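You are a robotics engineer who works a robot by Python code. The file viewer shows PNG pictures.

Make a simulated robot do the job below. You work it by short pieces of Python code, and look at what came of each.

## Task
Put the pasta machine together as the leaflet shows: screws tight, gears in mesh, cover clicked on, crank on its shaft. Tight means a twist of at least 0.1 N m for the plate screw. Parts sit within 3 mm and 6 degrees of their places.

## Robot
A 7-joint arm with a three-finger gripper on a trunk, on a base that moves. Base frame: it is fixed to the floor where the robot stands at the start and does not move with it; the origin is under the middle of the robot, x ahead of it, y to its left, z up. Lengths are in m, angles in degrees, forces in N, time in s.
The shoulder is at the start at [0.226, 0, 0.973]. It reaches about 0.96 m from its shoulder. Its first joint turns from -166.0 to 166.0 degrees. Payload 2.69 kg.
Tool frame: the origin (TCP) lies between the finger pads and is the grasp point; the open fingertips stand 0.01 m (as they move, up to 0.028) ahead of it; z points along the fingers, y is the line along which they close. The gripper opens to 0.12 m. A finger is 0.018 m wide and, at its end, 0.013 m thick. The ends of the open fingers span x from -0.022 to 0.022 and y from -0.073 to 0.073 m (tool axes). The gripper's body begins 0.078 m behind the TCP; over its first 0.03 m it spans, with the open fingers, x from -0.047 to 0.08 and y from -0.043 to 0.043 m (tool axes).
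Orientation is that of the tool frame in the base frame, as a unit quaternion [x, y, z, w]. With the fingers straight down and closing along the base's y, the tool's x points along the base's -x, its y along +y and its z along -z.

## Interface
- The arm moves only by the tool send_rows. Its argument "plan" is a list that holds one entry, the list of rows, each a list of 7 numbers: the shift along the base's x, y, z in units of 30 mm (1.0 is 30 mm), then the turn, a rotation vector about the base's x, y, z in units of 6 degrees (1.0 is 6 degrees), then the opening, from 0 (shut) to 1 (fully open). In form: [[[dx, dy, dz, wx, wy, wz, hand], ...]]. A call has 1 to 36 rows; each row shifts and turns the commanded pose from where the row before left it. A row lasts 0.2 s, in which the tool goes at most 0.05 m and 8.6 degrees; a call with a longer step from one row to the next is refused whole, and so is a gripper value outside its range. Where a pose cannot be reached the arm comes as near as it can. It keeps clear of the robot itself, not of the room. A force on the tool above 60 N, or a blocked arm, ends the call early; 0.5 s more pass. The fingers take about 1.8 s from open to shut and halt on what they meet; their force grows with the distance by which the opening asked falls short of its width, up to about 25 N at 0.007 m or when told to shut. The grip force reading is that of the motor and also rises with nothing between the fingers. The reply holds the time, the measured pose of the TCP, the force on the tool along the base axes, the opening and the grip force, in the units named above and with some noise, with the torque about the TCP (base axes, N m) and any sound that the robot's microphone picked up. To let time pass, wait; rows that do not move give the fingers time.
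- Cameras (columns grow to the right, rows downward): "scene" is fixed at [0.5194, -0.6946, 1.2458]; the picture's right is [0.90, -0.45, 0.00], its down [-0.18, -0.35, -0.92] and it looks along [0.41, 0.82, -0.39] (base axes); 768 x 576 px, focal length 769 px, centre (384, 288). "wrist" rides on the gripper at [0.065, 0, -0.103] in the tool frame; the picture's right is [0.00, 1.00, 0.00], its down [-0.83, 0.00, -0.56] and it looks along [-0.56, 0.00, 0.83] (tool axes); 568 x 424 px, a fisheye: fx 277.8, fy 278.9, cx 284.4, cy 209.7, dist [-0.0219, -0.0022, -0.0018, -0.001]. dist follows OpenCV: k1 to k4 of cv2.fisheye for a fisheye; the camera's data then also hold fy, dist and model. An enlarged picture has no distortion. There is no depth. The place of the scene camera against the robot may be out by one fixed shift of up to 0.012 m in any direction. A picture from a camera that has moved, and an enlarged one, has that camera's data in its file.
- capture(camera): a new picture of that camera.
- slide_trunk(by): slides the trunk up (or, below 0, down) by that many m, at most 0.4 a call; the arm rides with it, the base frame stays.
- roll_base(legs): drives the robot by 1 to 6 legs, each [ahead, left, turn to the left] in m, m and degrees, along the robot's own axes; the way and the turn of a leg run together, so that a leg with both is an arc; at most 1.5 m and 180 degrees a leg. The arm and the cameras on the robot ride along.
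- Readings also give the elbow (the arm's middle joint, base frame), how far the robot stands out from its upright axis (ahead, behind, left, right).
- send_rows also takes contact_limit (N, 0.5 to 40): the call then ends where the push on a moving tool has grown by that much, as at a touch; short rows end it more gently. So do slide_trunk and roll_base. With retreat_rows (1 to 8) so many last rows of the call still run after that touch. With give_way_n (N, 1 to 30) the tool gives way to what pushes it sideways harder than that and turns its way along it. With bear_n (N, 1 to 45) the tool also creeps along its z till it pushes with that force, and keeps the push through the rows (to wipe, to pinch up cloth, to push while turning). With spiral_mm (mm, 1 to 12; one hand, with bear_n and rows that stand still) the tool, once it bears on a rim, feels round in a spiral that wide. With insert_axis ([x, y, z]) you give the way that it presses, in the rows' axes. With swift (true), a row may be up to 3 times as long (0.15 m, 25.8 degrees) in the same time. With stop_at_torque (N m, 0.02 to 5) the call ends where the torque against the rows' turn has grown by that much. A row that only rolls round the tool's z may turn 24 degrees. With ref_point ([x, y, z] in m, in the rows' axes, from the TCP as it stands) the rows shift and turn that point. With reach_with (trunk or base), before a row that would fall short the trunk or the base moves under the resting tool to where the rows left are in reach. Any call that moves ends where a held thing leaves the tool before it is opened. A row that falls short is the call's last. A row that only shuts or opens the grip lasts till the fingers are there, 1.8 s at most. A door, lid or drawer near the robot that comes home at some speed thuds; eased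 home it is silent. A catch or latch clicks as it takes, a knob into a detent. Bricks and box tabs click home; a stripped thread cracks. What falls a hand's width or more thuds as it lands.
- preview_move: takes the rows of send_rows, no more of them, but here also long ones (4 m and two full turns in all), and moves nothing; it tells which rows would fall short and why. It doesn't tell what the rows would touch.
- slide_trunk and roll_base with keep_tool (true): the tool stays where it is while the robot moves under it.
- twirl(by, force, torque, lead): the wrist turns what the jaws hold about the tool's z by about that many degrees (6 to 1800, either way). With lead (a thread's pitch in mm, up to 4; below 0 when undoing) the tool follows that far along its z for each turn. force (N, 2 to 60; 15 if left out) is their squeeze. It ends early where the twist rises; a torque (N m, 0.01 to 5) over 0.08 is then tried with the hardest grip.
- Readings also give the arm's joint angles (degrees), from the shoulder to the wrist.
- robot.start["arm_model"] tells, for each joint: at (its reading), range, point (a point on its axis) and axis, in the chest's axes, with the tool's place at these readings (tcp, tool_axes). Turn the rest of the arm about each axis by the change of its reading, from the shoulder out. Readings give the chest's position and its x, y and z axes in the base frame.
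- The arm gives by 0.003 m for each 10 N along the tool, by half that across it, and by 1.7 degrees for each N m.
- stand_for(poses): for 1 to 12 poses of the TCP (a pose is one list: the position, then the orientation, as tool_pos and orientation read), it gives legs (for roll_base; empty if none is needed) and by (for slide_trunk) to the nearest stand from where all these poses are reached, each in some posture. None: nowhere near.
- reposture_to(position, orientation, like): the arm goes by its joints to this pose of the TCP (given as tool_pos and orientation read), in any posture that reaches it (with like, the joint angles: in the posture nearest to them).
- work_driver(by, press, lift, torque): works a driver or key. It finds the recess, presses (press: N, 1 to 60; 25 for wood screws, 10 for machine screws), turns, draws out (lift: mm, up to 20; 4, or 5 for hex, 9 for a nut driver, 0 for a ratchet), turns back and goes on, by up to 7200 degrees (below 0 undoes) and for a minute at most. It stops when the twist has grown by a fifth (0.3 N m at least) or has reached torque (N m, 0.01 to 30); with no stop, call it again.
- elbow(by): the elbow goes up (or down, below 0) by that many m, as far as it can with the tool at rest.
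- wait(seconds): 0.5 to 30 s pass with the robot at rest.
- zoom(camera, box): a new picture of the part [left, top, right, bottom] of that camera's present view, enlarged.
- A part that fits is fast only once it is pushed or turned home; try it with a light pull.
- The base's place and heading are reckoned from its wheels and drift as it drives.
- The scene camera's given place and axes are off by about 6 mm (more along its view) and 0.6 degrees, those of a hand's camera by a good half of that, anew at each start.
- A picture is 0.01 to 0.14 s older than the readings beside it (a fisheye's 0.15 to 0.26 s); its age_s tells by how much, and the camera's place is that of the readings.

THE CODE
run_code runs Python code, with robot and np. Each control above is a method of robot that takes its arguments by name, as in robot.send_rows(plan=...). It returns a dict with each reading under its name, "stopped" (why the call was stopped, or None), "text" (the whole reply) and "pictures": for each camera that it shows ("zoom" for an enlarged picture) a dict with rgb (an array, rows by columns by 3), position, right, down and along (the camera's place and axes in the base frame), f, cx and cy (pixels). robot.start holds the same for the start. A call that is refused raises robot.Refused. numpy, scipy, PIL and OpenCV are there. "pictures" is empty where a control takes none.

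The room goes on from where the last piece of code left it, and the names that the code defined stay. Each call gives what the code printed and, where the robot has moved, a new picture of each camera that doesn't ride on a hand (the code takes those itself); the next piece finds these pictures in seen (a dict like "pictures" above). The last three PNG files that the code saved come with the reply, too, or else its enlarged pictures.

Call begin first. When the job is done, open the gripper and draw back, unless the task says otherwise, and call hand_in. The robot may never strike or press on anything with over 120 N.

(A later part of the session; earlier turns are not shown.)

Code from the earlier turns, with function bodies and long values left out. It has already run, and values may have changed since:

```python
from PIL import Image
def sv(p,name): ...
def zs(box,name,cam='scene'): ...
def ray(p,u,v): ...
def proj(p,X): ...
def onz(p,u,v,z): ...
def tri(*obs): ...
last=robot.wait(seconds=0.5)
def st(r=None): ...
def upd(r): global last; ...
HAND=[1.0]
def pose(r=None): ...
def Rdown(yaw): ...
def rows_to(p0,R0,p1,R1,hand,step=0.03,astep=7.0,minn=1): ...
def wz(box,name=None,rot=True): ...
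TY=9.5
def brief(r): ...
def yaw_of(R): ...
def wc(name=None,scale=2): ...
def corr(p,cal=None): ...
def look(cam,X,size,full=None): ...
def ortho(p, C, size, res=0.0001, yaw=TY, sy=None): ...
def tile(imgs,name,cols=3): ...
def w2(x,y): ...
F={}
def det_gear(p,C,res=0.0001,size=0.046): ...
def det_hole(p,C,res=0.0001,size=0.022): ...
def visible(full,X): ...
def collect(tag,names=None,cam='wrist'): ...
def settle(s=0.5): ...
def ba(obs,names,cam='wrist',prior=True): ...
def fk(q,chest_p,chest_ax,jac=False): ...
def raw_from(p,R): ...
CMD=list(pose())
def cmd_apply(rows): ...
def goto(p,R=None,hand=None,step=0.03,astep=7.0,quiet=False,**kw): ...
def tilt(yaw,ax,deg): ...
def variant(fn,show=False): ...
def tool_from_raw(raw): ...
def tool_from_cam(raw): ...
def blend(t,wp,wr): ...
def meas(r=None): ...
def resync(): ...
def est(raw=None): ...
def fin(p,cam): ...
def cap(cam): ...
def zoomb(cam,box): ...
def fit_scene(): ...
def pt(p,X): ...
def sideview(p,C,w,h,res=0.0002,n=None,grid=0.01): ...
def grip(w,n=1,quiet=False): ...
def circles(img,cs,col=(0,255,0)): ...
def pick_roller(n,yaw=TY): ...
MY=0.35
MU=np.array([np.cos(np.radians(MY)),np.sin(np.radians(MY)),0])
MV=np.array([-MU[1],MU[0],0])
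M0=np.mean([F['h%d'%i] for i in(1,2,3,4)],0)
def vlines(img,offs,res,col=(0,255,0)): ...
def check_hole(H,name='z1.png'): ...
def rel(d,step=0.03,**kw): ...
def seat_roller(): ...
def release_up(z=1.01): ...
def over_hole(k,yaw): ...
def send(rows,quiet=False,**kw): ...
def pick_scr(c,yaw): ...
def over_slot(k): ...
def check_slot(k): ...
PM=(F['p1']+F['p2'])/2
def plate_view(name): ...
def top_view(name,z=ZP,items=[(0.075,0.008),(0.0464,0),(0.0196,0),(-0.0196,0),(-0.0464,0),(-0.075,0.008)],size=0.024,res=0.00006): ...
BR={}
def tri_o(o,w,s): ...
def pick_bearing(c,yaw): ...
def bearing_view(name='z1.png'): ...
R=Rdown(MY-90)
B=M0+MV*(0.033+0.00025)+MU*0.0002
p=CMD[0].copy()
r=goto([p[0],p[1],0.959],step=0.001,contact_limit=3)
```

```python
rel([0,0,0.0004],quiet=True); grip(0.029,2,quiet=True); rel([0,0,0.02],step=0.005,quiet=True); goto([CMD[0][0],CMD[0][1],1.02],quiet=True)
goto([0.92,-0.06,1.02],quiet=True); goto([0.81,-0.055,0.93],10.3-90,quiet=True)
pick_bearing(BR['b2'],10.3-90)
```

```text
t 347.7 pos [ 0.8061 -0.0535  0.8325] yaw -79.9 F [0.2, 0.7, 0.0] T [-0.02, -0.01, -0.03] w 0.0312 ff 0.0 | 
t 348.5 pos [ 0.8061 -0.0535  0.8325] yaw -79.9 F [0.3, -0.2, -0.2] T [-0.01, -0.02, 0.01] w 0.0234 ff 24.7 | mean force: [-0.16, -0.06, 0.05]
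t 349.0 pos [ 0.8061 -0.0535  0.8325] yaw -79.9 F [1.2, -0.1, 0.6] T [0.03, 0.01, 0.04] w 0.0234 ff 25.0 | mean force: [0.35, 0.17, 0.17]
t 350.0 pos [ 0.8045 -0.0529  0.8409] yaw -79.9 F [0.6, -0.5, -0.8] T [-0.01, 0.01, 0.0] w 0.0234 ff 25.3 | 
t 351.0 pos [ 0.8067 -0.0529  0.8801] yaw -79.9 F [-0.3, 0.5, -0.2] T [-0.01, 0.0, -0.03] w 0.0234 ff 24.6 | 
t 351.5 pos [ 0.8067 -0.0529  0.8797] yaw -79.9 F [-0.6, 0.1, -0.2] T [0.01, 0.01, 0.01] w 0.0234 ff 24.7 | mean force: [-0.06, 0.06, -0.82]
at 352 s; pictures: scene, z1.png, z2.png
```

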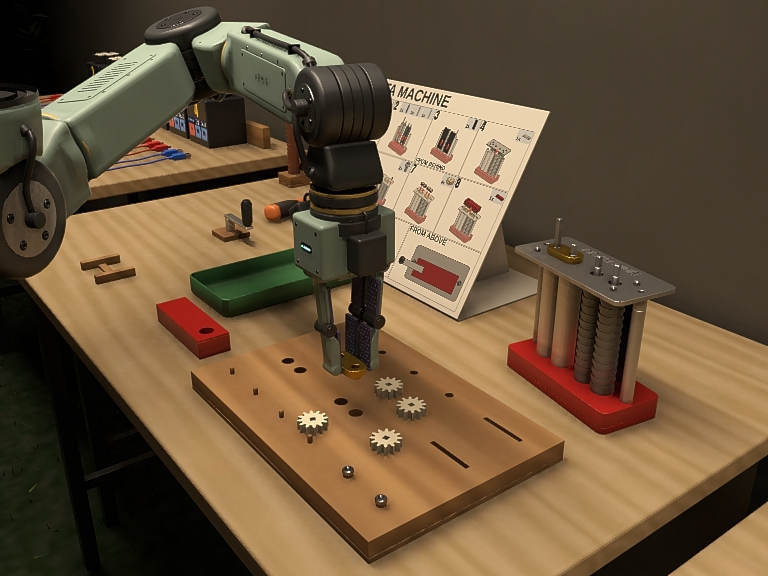

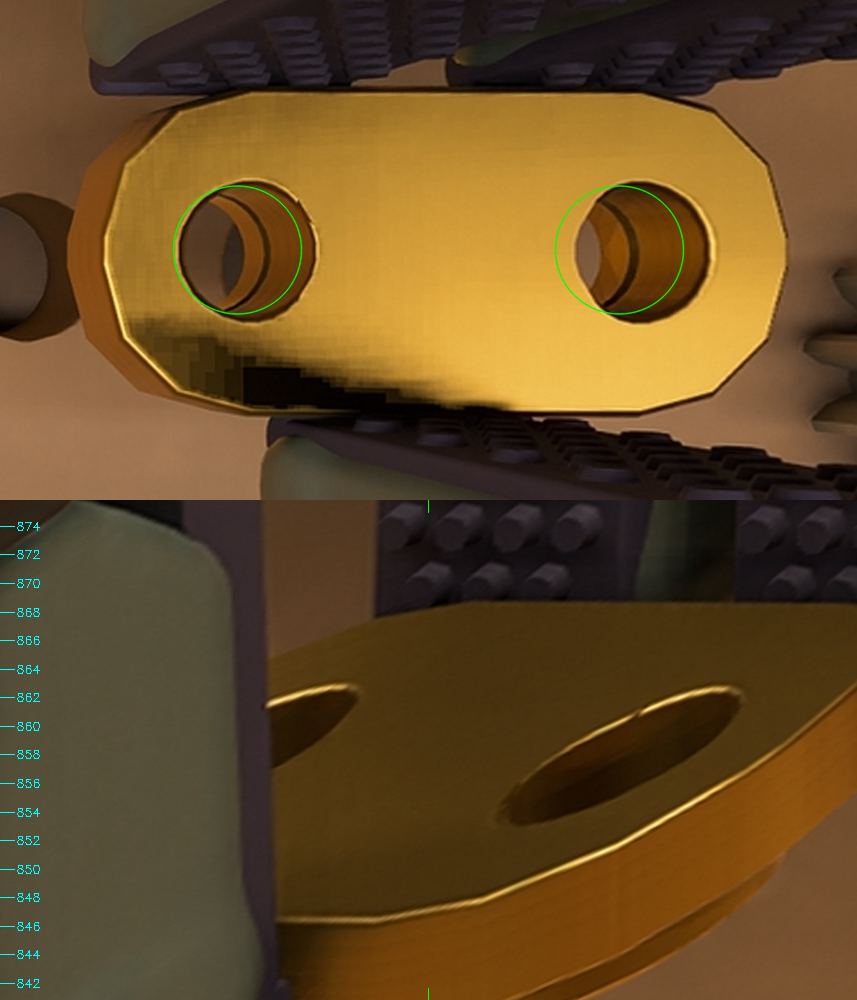

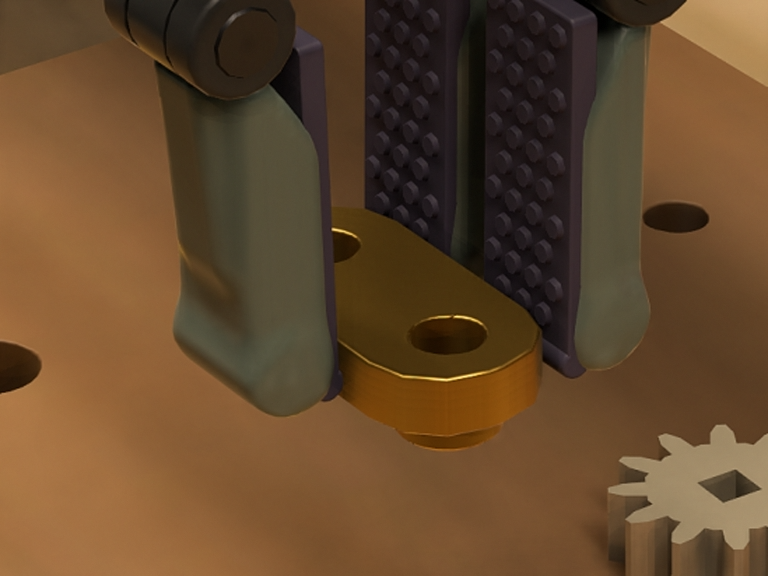

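```python
goto([0.85,-0.08,0.96],quiet=True); goto([0.94,-0.125,1.01],quiet=True)
R=Rdown(MY-90); B=M0+MV*(-0.033+0.001)+MU*0.0001
goto([B[0],B[1],1.01],R,quiet=True); goto([B[0],B[1],0.99],R,step=0.01); settle()
p=CMD[0].copy()
r=goto([p[0],p[1],0.973],step=0.002,contact_limit=2.5); brief(settle()); bearing_view()
```

```text
t 356.4 pos [ 1.0612 -0.1323  0.9892] yaw -89.5 F [0.8, -0.4, -1.2] T [0.01, -0.02, -0.01] w 0.0234 ff 25.3 | 
t 359.2 pos [ 1.0618 -0.132   0.9724] yaw -89.5 F [0.8, -0.3, -0.2] T [0.05, -0.02, 0.0] w 0.0234 ff 24.8 | 
t 359.7 pos [ 1.0618 -0.1321  0.9722] yaw -89.5 F [0.3, 0.5, -0.2] T [-0.02, -0.02, 0.03] w 0.0234 ff 24.6 | mean force: [0.54, 0.02, -0.48]
at 360 s; pictures: scene, z1.png, z2.png
```

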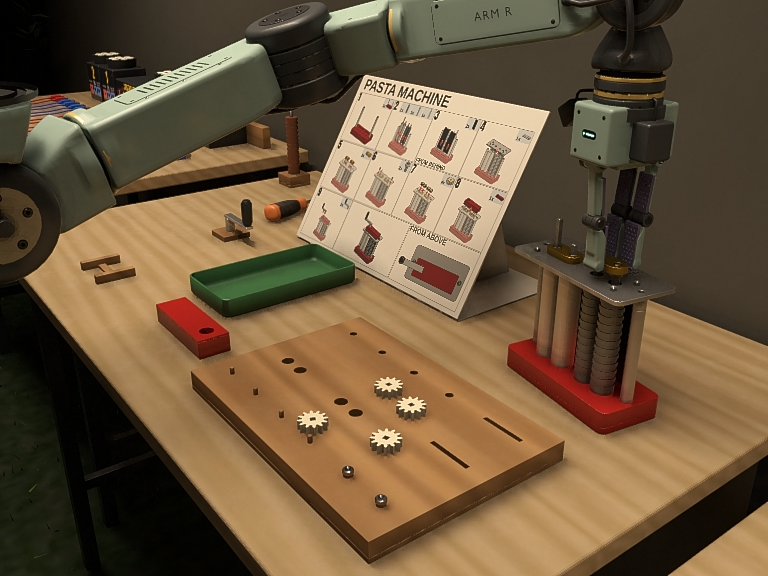

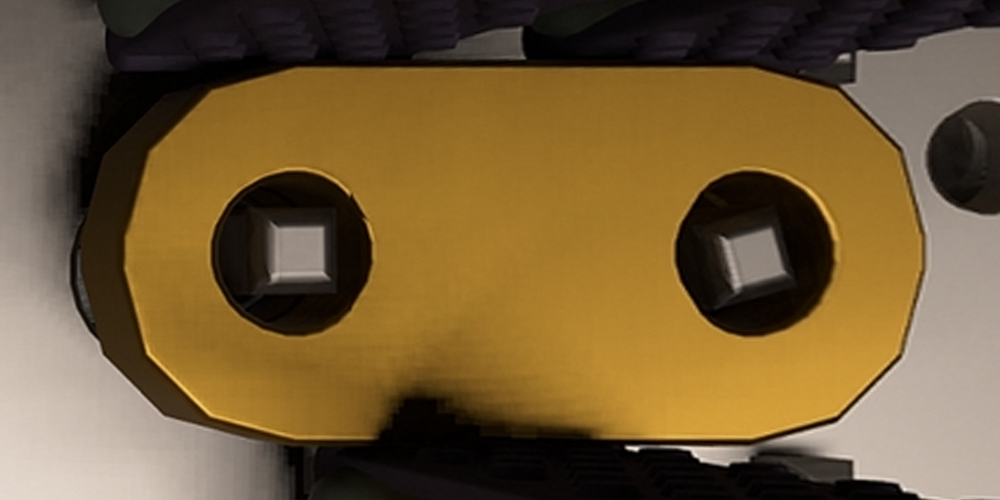

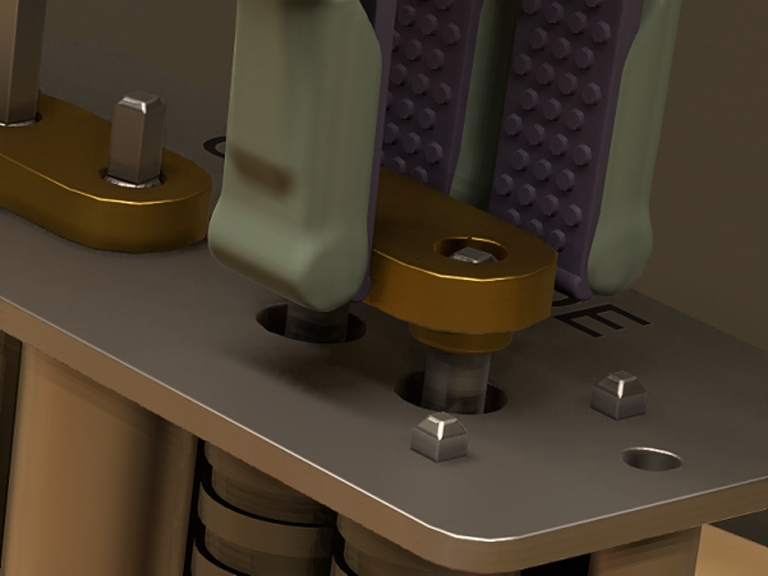

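```python
rel([-0.0005,0.0,0],quiet=True)
p=CMD[0].copy()
r=goto([p[0],p[1],0.959],step=0.001,contact_limit=3); brief(settle()); print(est()[0])
if est()[0][2]<0.9635:
    rel([0,0,0.0004],quiet=True); grip(0.029,2,quiet=True); rel([0,0,0.02],step=0.005,quiet=True); goto([CMD[0][0],CMD[0][1],1.02],quiet=True)
    q=look('scene',PM+[0,0,0.01],0.16); sv(q,'z0.png')
    goto([0.92,-0.14,1.02],quiet=True); goto([0.80,-0.16,0.95],-40,hand=0.5,quiet=True); goto([0.78,-0.175,0.88],TY,quiet=True); settle(); print(last['joint angles'])
    Wf=cap('wrist'); Sf=cap('scene'); SW={};ims=[];ims2=[];SWO={}
    for n,uv in [('k1',(348,469)),('k2',(381,498))]:
        X=onz(Sf,*uv,0.813); SW[n]=X; print(X)
        q=look('wrist',X,0.03,Wf); img,b=ortho(q,X,0.024,0.00006); ims.append(img)
        q2=look('scene',X,0.035,Sf); img,b2=ortho(q2,X,0.024,0.00006); ims.append(img); SWO[n]=(q,b,q2,b2)
        ims2.append(sideview(q2,X-[0,0,0.004],0.03,0.03,0.00005,grid=0.002)[0])
    tile(ims,'z1.png',4);tile(ims2,'z2.png',2)
```

```text
t 363.6 pos [ 1.0624 -0.1325  0.9602] yaw -89.5 F [0.0, -0.1, 0.1] T [-0.02, 0.03, 0.0] w 0.0234 ff 25.0 | stopped in row 14: the force on the tool changed by as much as was asked; the commanded pose now lies on the row's line, as far along as the tool got
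t 364.1 pos [ 1.0624 -0.1325  0.9602] yaw -89.5 F [0.2, -1.0, -1.0] T [0.03, -0.01, 0.0] w 0.0234 ff 24.7 | mean force: [0.16, -0.63, 0.09]
[ 1.0618 -0.1326  0.9606]
[-14.9, 108.9, 83.4, 126.9, -109.0, -83.8, -112.0]
[ 0.7572 -0.1619  0.813 ]
[ 0.7658 -0.2112  0.813 ]
at 373 s; pictures: scene, z0.png, z1.png, z2.png
```

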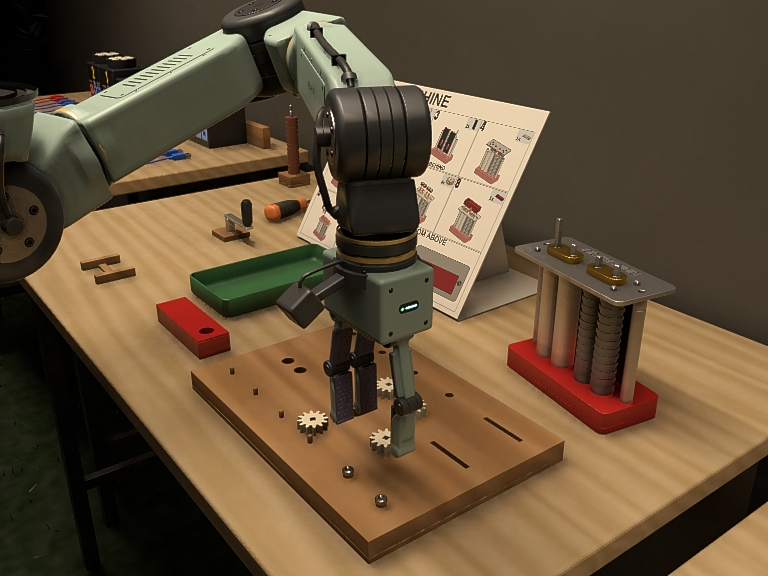

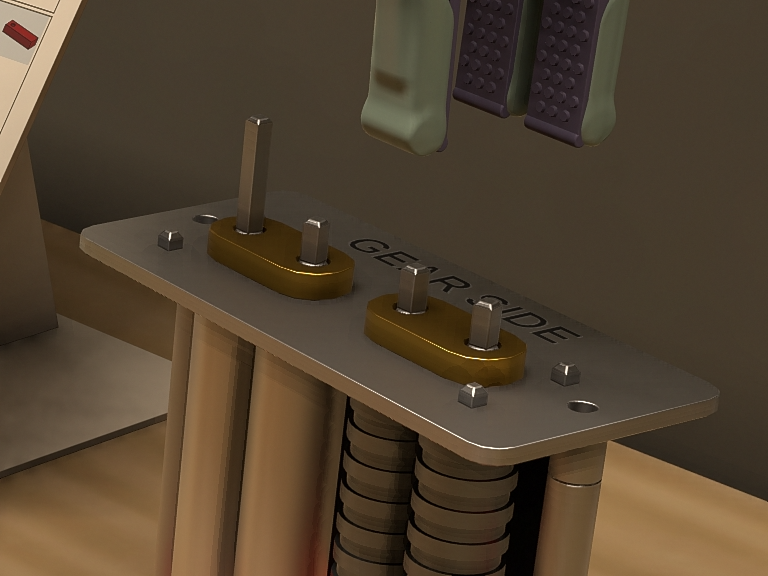

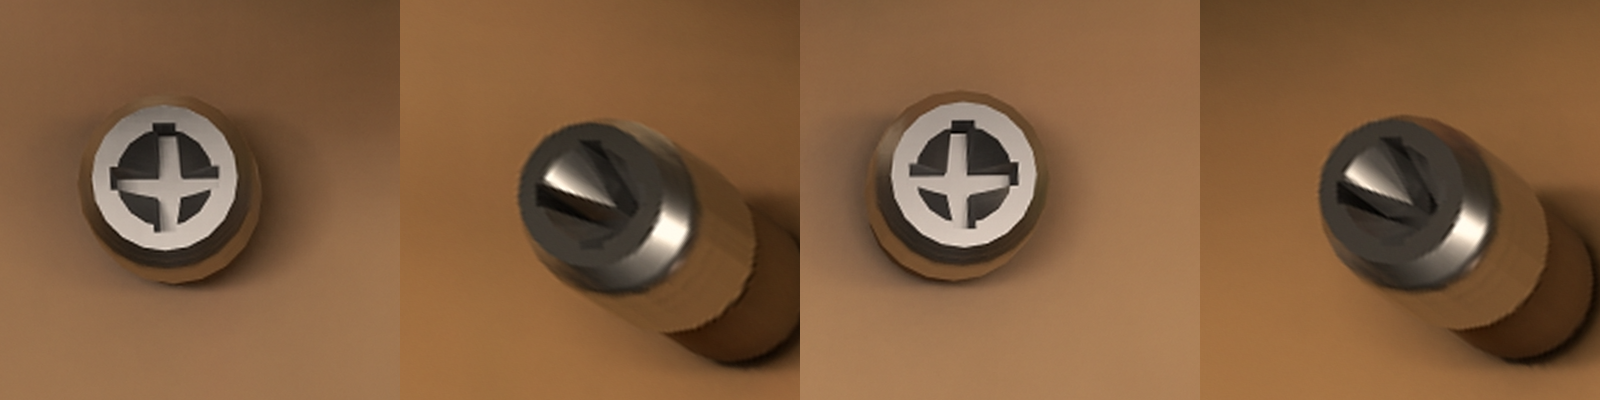

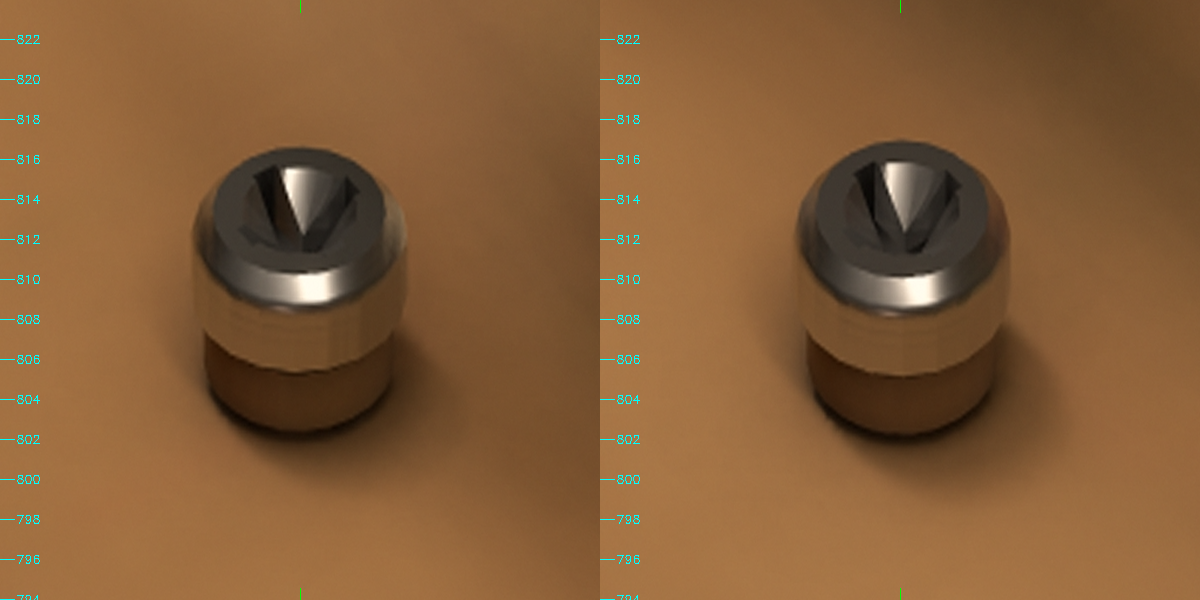

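```python
for n,w,s in [('k1',(165,178),(191,193)),('k2',(163,174),(191,189))]:
    X,e=tri_o(SWO[n],w,s); SW[n]=X; print(n,X,e)
def screw_view(name='z1.png',dz=-0.024,size=0.04):
    p_,R_=est(); C=p_+[0,0,dz]
    q=look('wrist',C,size*1.2); img,b=ortho(q,C,size,size/600,yaw=yaw_of(R_))
    img=circles(img,[(299.5,299.5,0.0043/size*600)])
    q=look('scene',C,size*1.2); im2=sideview(q,C,size,size,size/600,grid=0.002)[0]
    tile([img,im2],name)
az=np.degrees(np.arctan2(*(SW['k2']-Sf['position'])[[1,0]])); print(az)
R=Rdown(az-180); c=SW['k2']-R.apply([0,0.0009,0])
goto([c[0],c[1],0.88],R,hand=0.02/0.12,quiet=True); goto([c[0],c[1],0.85],R,quiet=True); goto([c[0],c[1],0.8375],R,step=0.003,contact_limit=3); brief(settle()); print(last['joint angles'])
screw_view(dz=SW['k2'][2]-est()[0][2])
```

```text
k1 [ 0.7584 -0.1593  0.8114] [0.08, 0.08]
k2 [ 0.7673 -0.2089  0.8115] [0.11, 0.11]
63.84441797840556
t 379.7 pos [ 0.7652 -0.2087  0.8359] yaw -116.2 F [0.2, 0.6, -0.9] T [0.01, 0.06, 0.03] w 0.0196 ff 0.1 | 
t 380.2 pos [ 0.7652 -0.2087  0.8359] yaw -116.2 F [0.1, -0.6, 0.1] T [-0.01, 0.0, 0.01] w 0.0196 ff 0.1 | mean force: [0.2, 0.32, -0.13]
[-6.4, 94.2, 83.3, 125.5, -97.5, -93.1, 6.1]
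at 380 s; pictures: scene, z1.png
```

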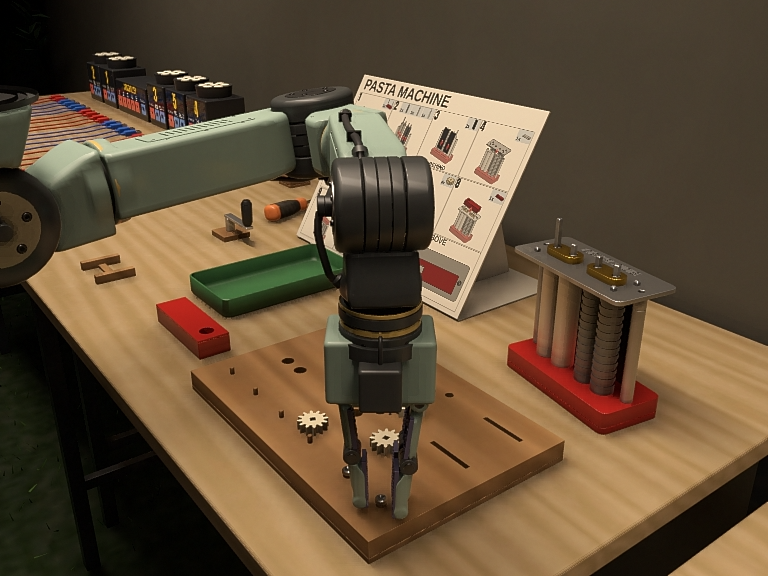

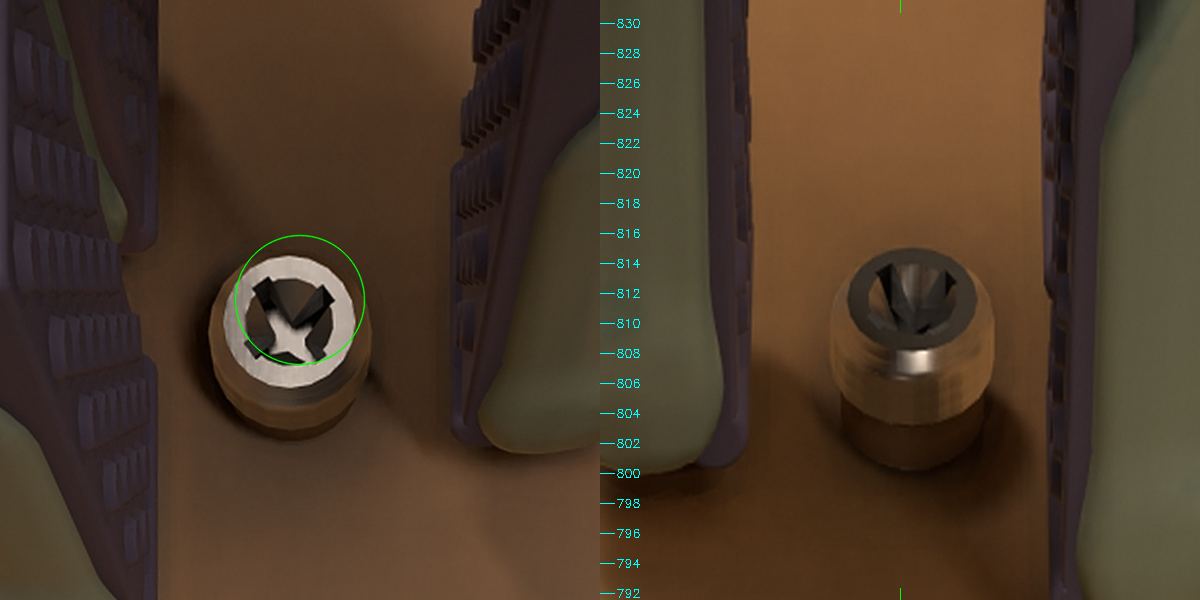

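```python
def relt(d,**kw): return rel(CMD[1].apply(d),**kw)
relt([0.0014,-0.0002,0.0035],step=0.002,contact_limit=3); settle()
screw_view('z0.png',dz=-0.0225,size=0.03)
```

```text
t 381.0 pos [ 0.7659 -0.2067  0.8345] yaw -116.2 F [0.4, 0.7, 0.0] T [-0.02, 0.02, 0.04] w 0.0196 ff 0.2 |
at 382 s; pictures: scene, z0.png
```

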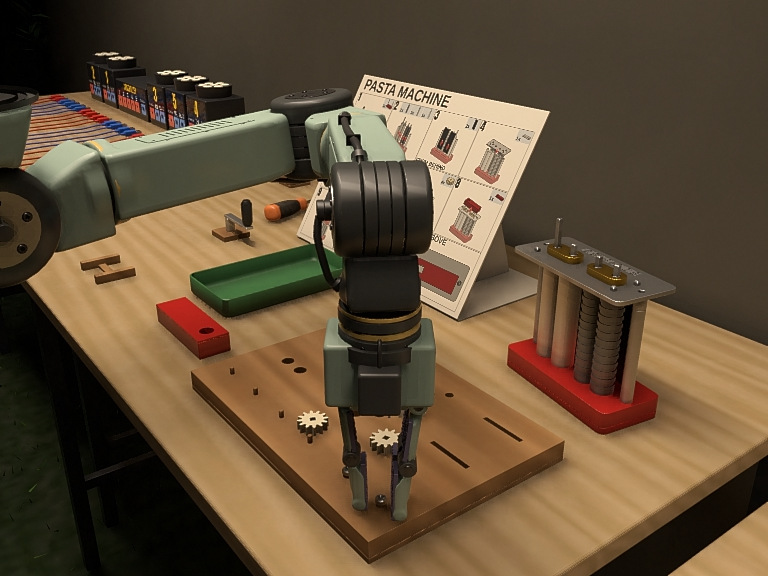

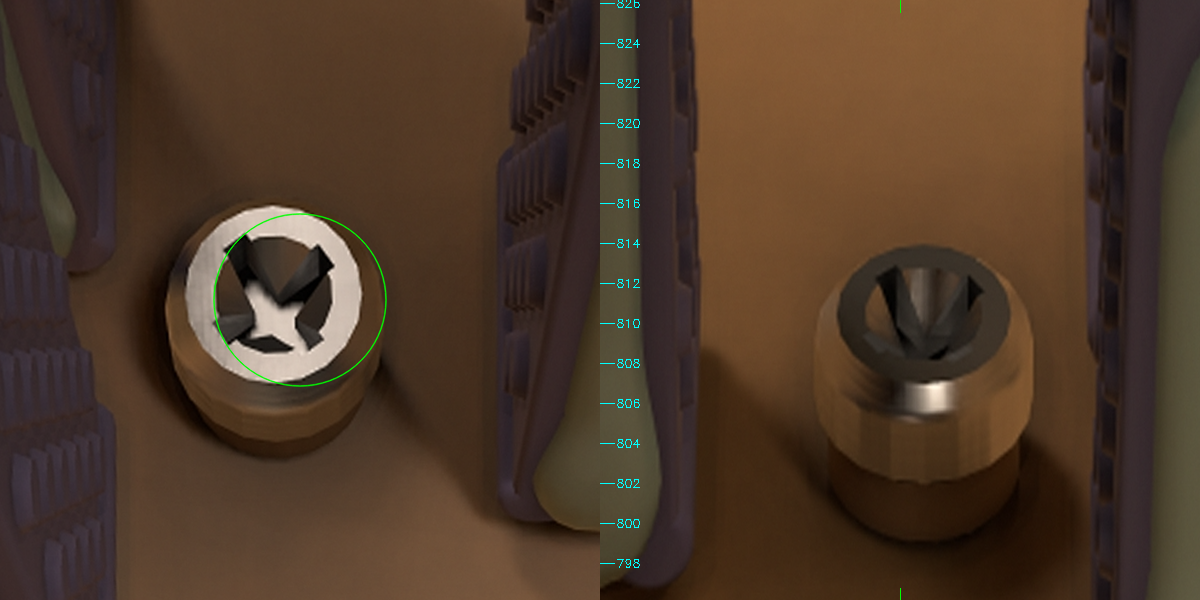

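```python
relt([-0.0001,0.0006,0.0],quiet=True)
grip(0.014,2,quiet=True); grip(0.0,1); brief(settle())
screw_view('z0.png',dz=-0.0225,size=0.03)
rel([0,0,0.008],step=0.002); rel([0,0,0.027],step=0.005); brief(settle())
screw_view('z1.png',dz=-0.0225,size=0.03)
p_,R_=est(); C=p_+[0,0,-0.033]; q=look('scene',C,0.06); Image.fromarray(sideview(q,C,0.04,0.045,0.00006,grid=0.002)[0]).save('z2.png'); print(p_)
```

```text
t 383.7 pos [ 0.7671 -0.2085  0.8328] yaw -116.2 F [1.1, 0.4, 0.8] T [0.0, 0.03, -0.01] w 0.0089 ff 25.1 | mean force: [0.06, 0.11, 0.45]
t 384.2 pos [ 0.7671 -0.2086  0.8328] yaw -116.2 F [-0.4, -0.7, -0.5] T [-0.01, 0.01, 0.04] w 0.0089 ff 24.5 | mean force: [0.17, 0.22, -0.17]
t 385.5 pos [ 0.7661 -0.209   0.8417] yaw -116.2 F [0.3, -0.4, 0.4] T [-0.01, -0.01, -0.01] w 0.0089 ff 25.1 | 
t 387.0 pos [ 0.7671 -0.2079  0.8692] yaw -116.2 F [0.6, 0.5, 0.7] T [-0.02, 0.04, -0.01] w 0.0083 ff 24.7 | 
t 387.5 pos [ 0.767  -0.2079  0.8689] yaw -116.2 F [0.3, -0.1, -0.3] T [0.01, -0.02, 0.0] w 0.0083 ff 24.6 | mean force: [-0.08, -0.25, -0.01]
[ 0.767  -0.2076  0.869 ]
at 388 s; pictures: scene, z0.png, z1.png, z2.png
```

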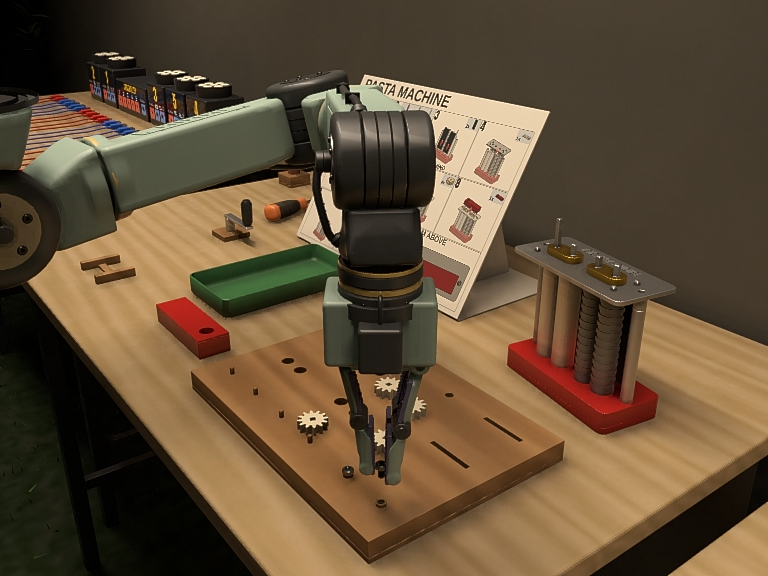

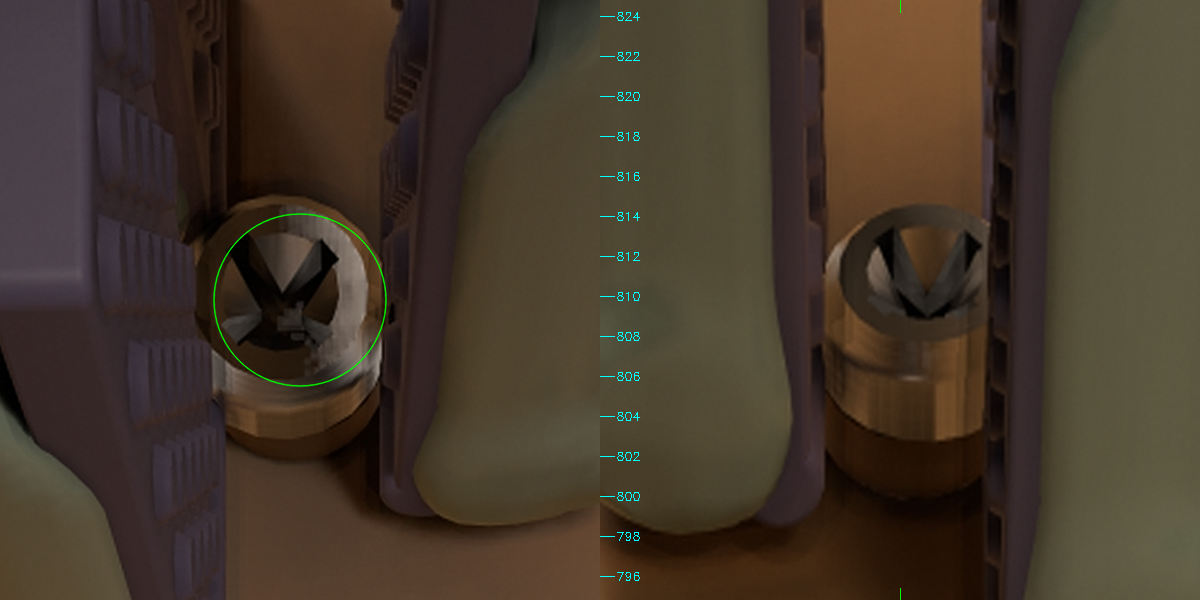

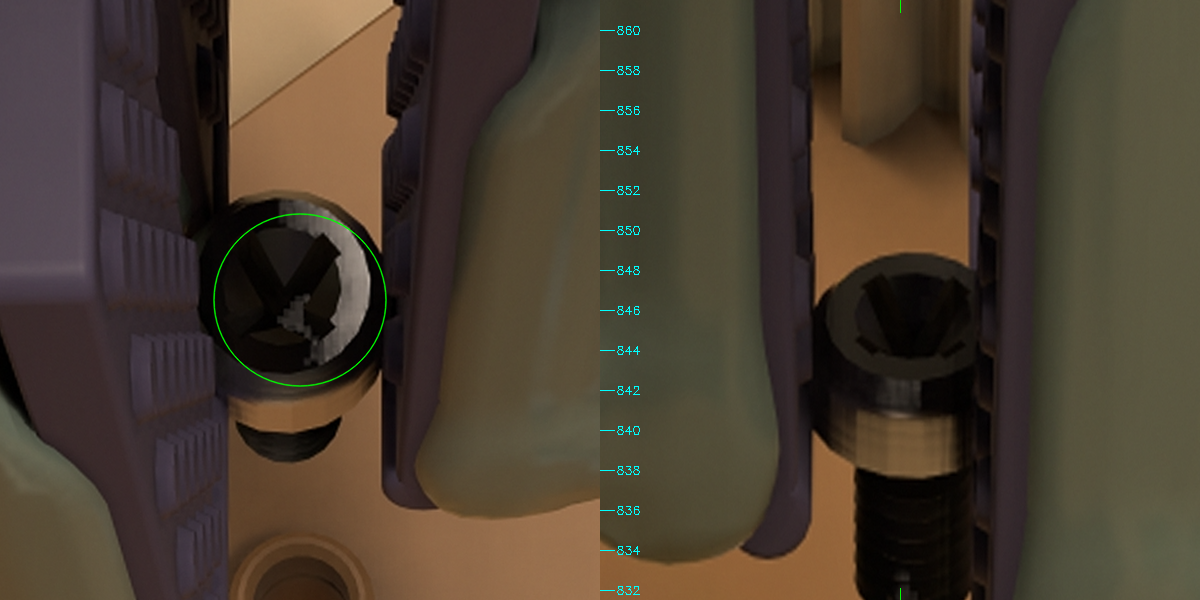

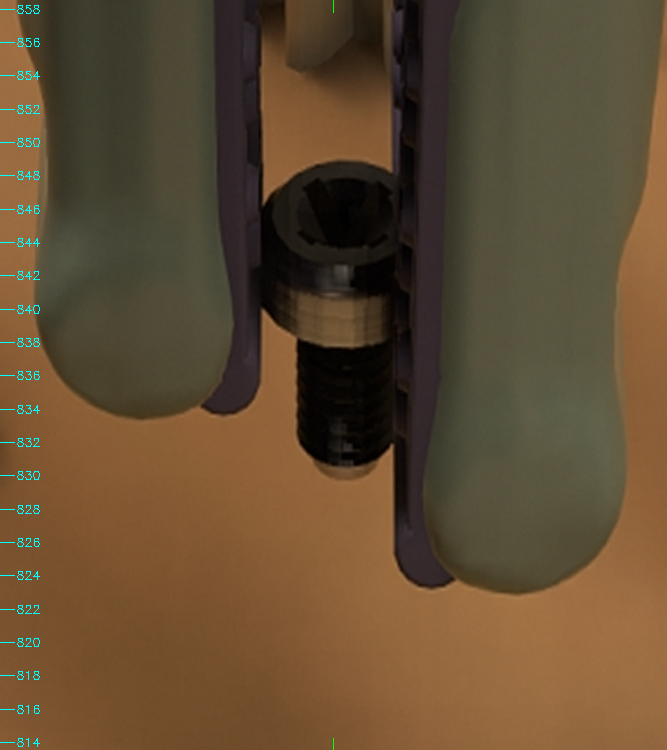

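```python
def rect(r0,r1,t0,t1,n=25):
    a=np.linspace(0,1,n);P=[]
    for (x0,y0,x1,y1) in [(r0,t0,r1,t0),(r1,t0,r1,t1),(r1,t1,r0,t1),(r0,t1,r0,t0)]: P.append(np.c_[x0+(x1-x0)*a,y0+(y1-y0)*a])
    return np.vstack(P)
def clear(phi,off,op):
    # (a,b) frame; thumb at angle phi; 'in' tangential = towards smaller angle for the thumb
    e=np.array([np.cos(np.radians(phi)),np.sin(np.radians(phi))]); t=np.array([e[1],-e[0]])
    h=5.35+op; out=[]
    for sgn,t0,t1 in [(1,-9.3-off,9.3-off),(-1,4-off,22.3-off),(-1,-22.3-off,-4-off)]:
        Q=rect(h,h+13.5,t0,t1); P=sgn*Q[:,:1]*e+Q[:,1:]*t
        dp=lambda c:np.min(np.linalg.norm(np.maximum(np.abs(P-c)-2.6,0),axis=1))
        db=np.min(np.hypot(np.minimum(P[:,0]-28.5,0),P[:,1]+8.1))-11.3
        out.append((min(dp([13.9,7.5]),dp([13.7,-23.9])),db))
    return np.min(out,0)
for off in (6.5,7.0):
    print(off,[(phi,clear(phi,off,1.7).round(1).tolist(),clear(phi,off,0).round(1).tolist()) for phi in (50,55,60,65,90,95,100,105)])
def prev(targets):
    p0,R0=CMD; rows=[]
    for p,R in targets:
        R=Rdown(R) if np.isscalar(R) else R
        rows+=rows_to(p0,R0,np.array(p),R,HAND[0],step=0.2,astep=60); p0,R0=np.array(p),R
    return robot.preview_move(plan=[rows])['text']
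for y in (112,118,123):
    print(y,prev([([0.8,-0.2,1.0],-20),([1.0,-0.18,1.02],70),([1.071,-0.183,0.962],85),([1.071,-0.183,0.962],y)]))
```

```text
6.5 [(50, [0.0, 10.9], [0.0, 9.5]), (55, [0.7, 9.4], [0.7, 8.1]), (60, [1.9, 8.0], [1.9, 6.7]), (65, [3.2, 6.6], [3.2, 5.5]), (90, [0.7, 1.4], [2.4, 1.4]), (95, [1.7, 0.6], [3.3, 0.6]), (100, [2.4, -0.4], [4.1, -0.4]), (105, [2.9, -1.7], [4.6, -1.7])]
7.0 [(50, [0.0, 11.2], [0.0, 9.7]), (55, [1.2, 9.7], [1.2, 8.4]), (60, [2.4, 8.3], [2.4, 7.1]), (65, [3.7, 6.9], [3.7, 5.9]), (90, [0.7, 1.9], [2.4, 1.9]), (95, [1.6, 1.1], [3.3, 1.1]), (100, [2.4, 0.1], [4.1, 0.1]), (105, [2.9, -1.2], [4.6, -1.2])]
112 every row is in reach
118 every row is in reach
123 every row is in reach
at 388 s; pictures: scene
```

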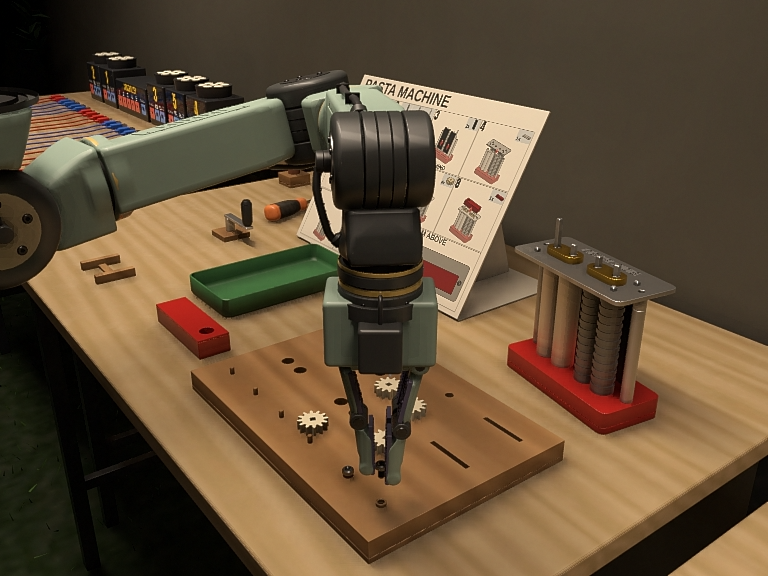

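```python
rel([0,0,-0.02],step=0.005,quiet=True); r=rel([0,0,-0.0148],step=0.0015,contact_limit=2.5); brief(settle())
if est()[0][2]<0.8352:
    grip(0.018,2,quiet=True); relt([0.007,0.0009,0],step=0.002); settle()
def screw_view(name='z1.png',dz=-0.022,size=0.03,off=0.0):
    p_,R_=est(); C=p_+R_.apply([off,-0.00035,-dz])
    q=look('wrist',C,size*1.2); img,b=ortho(q,C,size,size/600,yaw=yaw_of(R_))
    img=circles(img,[(299.5,299.5,0.0043/size*600)])
    q=look('scene',C,size*1.2); im2=sideview(q,C,size,size,size/600,grid=0.002)[0]
    tile([img,im2],name)
screw_view(off=-0.007)
```

```text
t 391.1 pos [ 0.7661 -0.2084  0.8336] yaw -116.2 F [0.4, 0.2, 0.6] T [-0.03, 0.03, -0.01] w 0.0083 ff 25.3 | 
t 391.6 pos [ 0.7661 -0.2084  0.8336] yaw -116.2 F [0.1, -0.2, -0.4] T [-0.01, 0.02, 0.02] w 0.0083 ff 25.3 | mean force: [0.0, -0.05, 0.07]
t 393.7 pos [ 0.7708 -0.2022  0.8332] yaw -116.2 F [0.9, -0.2, -0.1] T [-0.02, -0.01, 0.04] w 0.0177 ff 0.0 |
at 394 s; pictures: scene, z1.png
```

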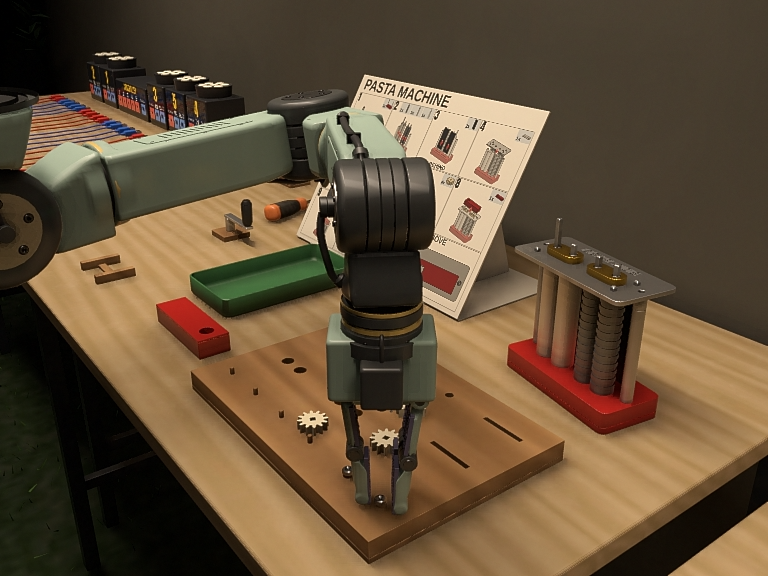

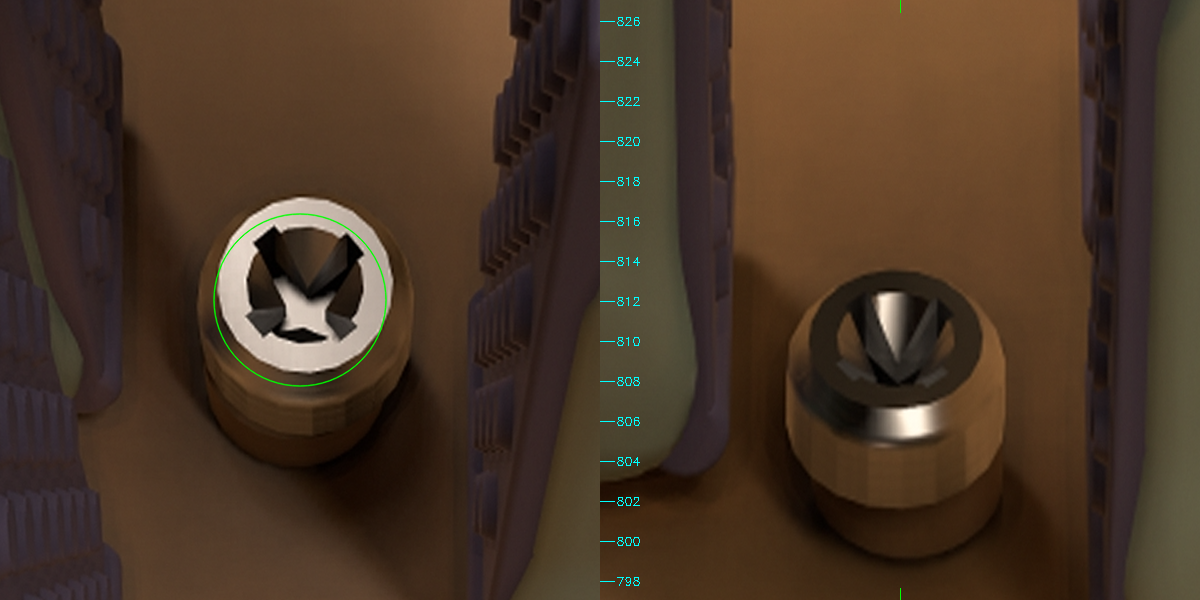

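```python
relt([-0.0004,-0.0001,0.0],quiet=True)
grip(0.0135,2,quiet=True); grip(0.0,1); brief(settle())
screw_view('z0.png',off=-0.007)
rel([0,0,0.008],step=0.002); rel([0,0,0.027],step=0.005); brief(settle())
screw_view('z1.png',off=-0.007)
p_,R_=est(); C=p_+R_.apply([-0.007,0,0.033]); q=look('scene',C,0.06); Image.fromarray(sideview(q,C,0.04,0.045,0.00006,grid=0.002)[0]).save('z2.png'); print(p_)
```

```text
t 396.0 pos [ 0.7697 -0.202   0.8339] yaw -116.2 F [-0.7, -0.2, -0.2] T [-0.04, -0.02, 0.01] w 0.0109 ff 24.8 | mean force: [-0.09, 0.22, 0.22]
t 396.5 pos [ 0.7697 -0.202   0.834 ] yaw -116.2 F [0.3, 0.1, 0.5] T [0.03, 0.01, 0.0] w 0.0109 ff 24.5 | mean force: [-0.08, -0.23, 0.15]
t 397.8 pos [ 0.7705 -0.2023  0.842 ] yaw -116.2 F [-0.6, -0.1, 0.3] T [-0.02, -0.04, 0.02] w 0.0109 ff 24.7 | 
t 399.3 pos [ 0.7702 -0.2022  0.8683] yaw -116.2 F [0.5, -1.0, -0.6] T [0.02, 0.0, -0.01] w 0.0109 ff 25.0 | 
t 399.8 pos [ 0.7702 -0.2022  0.8681] yaw -116.2 F [0.1, 0.5, -0.3] T [0.02, 0.05, -0.03] w 0.0109 ff 24.7 | mean force: [0.22, -0.33, 0.01]
[ 0.7706 -0.2019  0.869 ]
at 400 s; pictures: scene, z0.png, z1.png, z2.png
```

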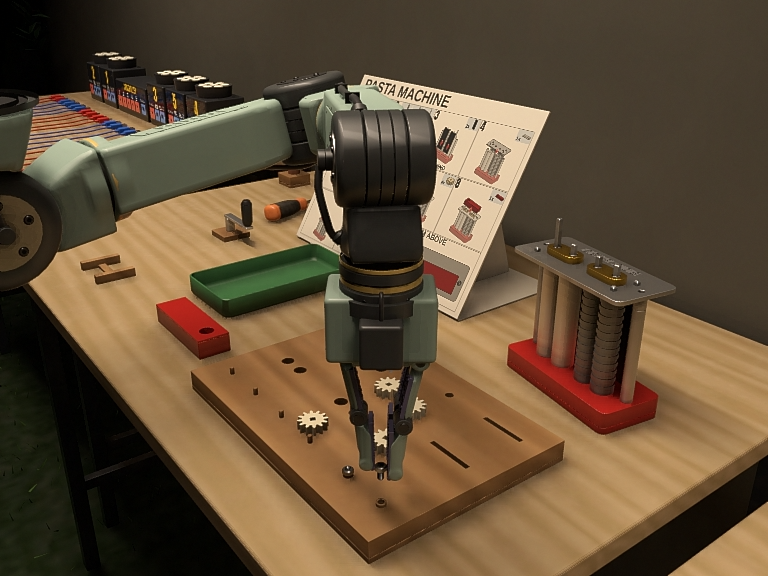

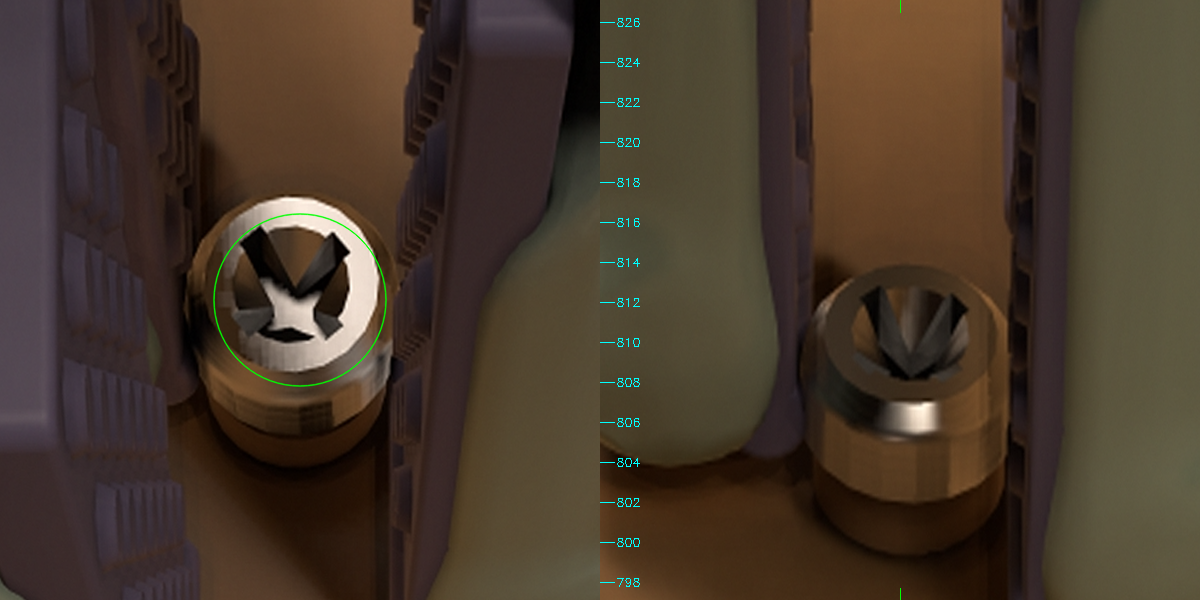

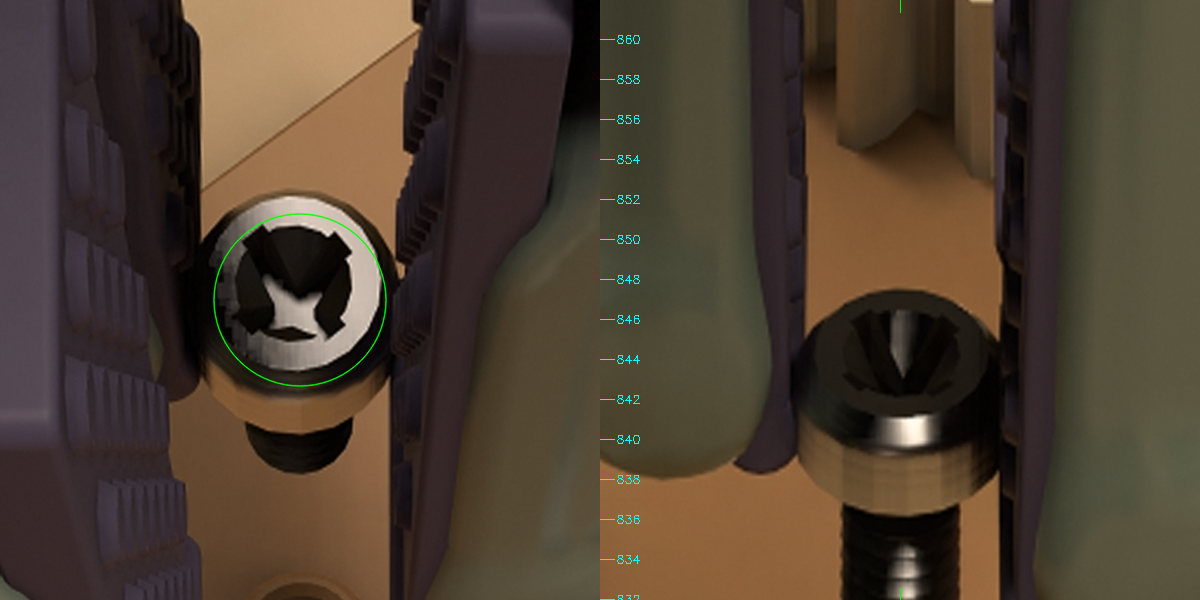

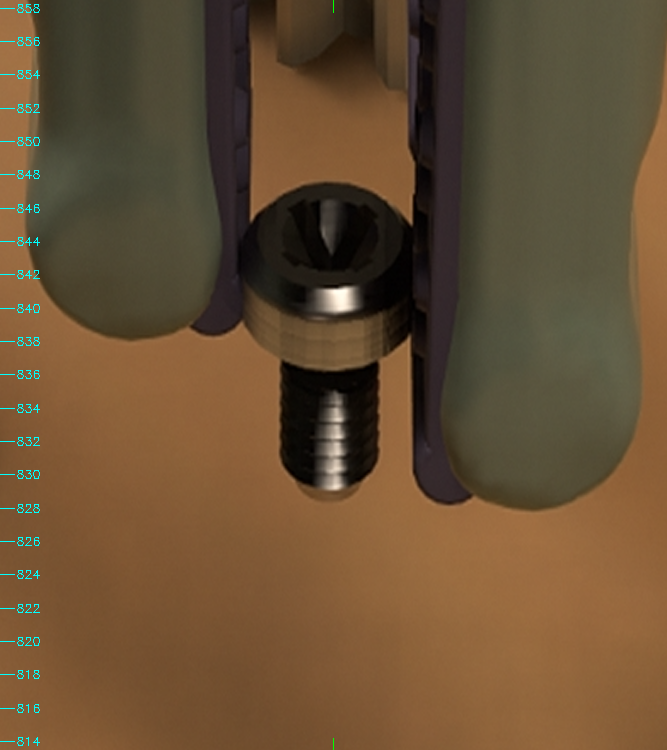

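```python
goto([0.80,-0.20,0.96],-60,quiet=True); goto([0.92,-0.19,1.01],0,quiet=True); goto([1.03,-0.19,1.01],80,quiet=True)
def at_screw(P,yaw,z,off,offy=0.0):
    R=Rdown(yaw); p=np.array([P[0],P[1],z])-R.apply([off,offy,0]); return p,R
p,R=at_screw(F['p2'],118+MY,1.0,-0.0076); goto(p,R,quiet=True); print(last['joint angles'],last['elbow'])
p,R=at_screw(F['p2'],118+MY,0.985,-0.0076); goto(p,R,step=0.005); brief(settle()); print(last['joint angles'],last['elbow'],est()[0],CMD[0])
def hole_view(P,name='z1.png',z=0.9315,size=0.03):
    C=np.array([P[0],P[1],z]); q=look('wrist',C,size*1.2); img,b=ortho(q,C,size,size/600,yaw=MY); img=circles(img,[(299.5,299.5,0.0039/size*600)])
    q=look('scene',C,size*1.2); im2=vlines(sideview(q,C+[0,0,0.006],size,size,size/600,grid=0.002)[0],[-0.003,0.003],size/600)
    tile([img,im2],name)
hole_view(F['p2']); screw_view('z2.png',off=-0.007)
```

```text
[2.9, 114.8, 95.9, 58.8, -114.3, -98.0, -170.9] [0.8317, 0.0787, 1.1687]
t 409.8 pos [ 1.0729 -0.1858  0.9852] yaw 118.2 F [-0.3, 0.0, 0.0] T [-0.01, -0.02, -0.01] w 0.0109 ff 25.2 | 
t 410.3 pos [ 1.0729 -0.1856  0.9853] yaw 118.2 F [-0.2, -0.5, 0.3] T [0.0, 0.0, 0.02] w 0.0109 ff 25.0 | mean force: [-0.39, -0.01, -0.21]
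[2.2, 113.8, 95.9, 60.6, -113.5, -96.7, -171.7] [0.8354, 0.0835, 1.1646] [ 1.0732 -0.1847  0.9851] [ 1.0742 -0.1828  0.985 ]
at 410 s; pictures: scene, z1.png, z2.png
```

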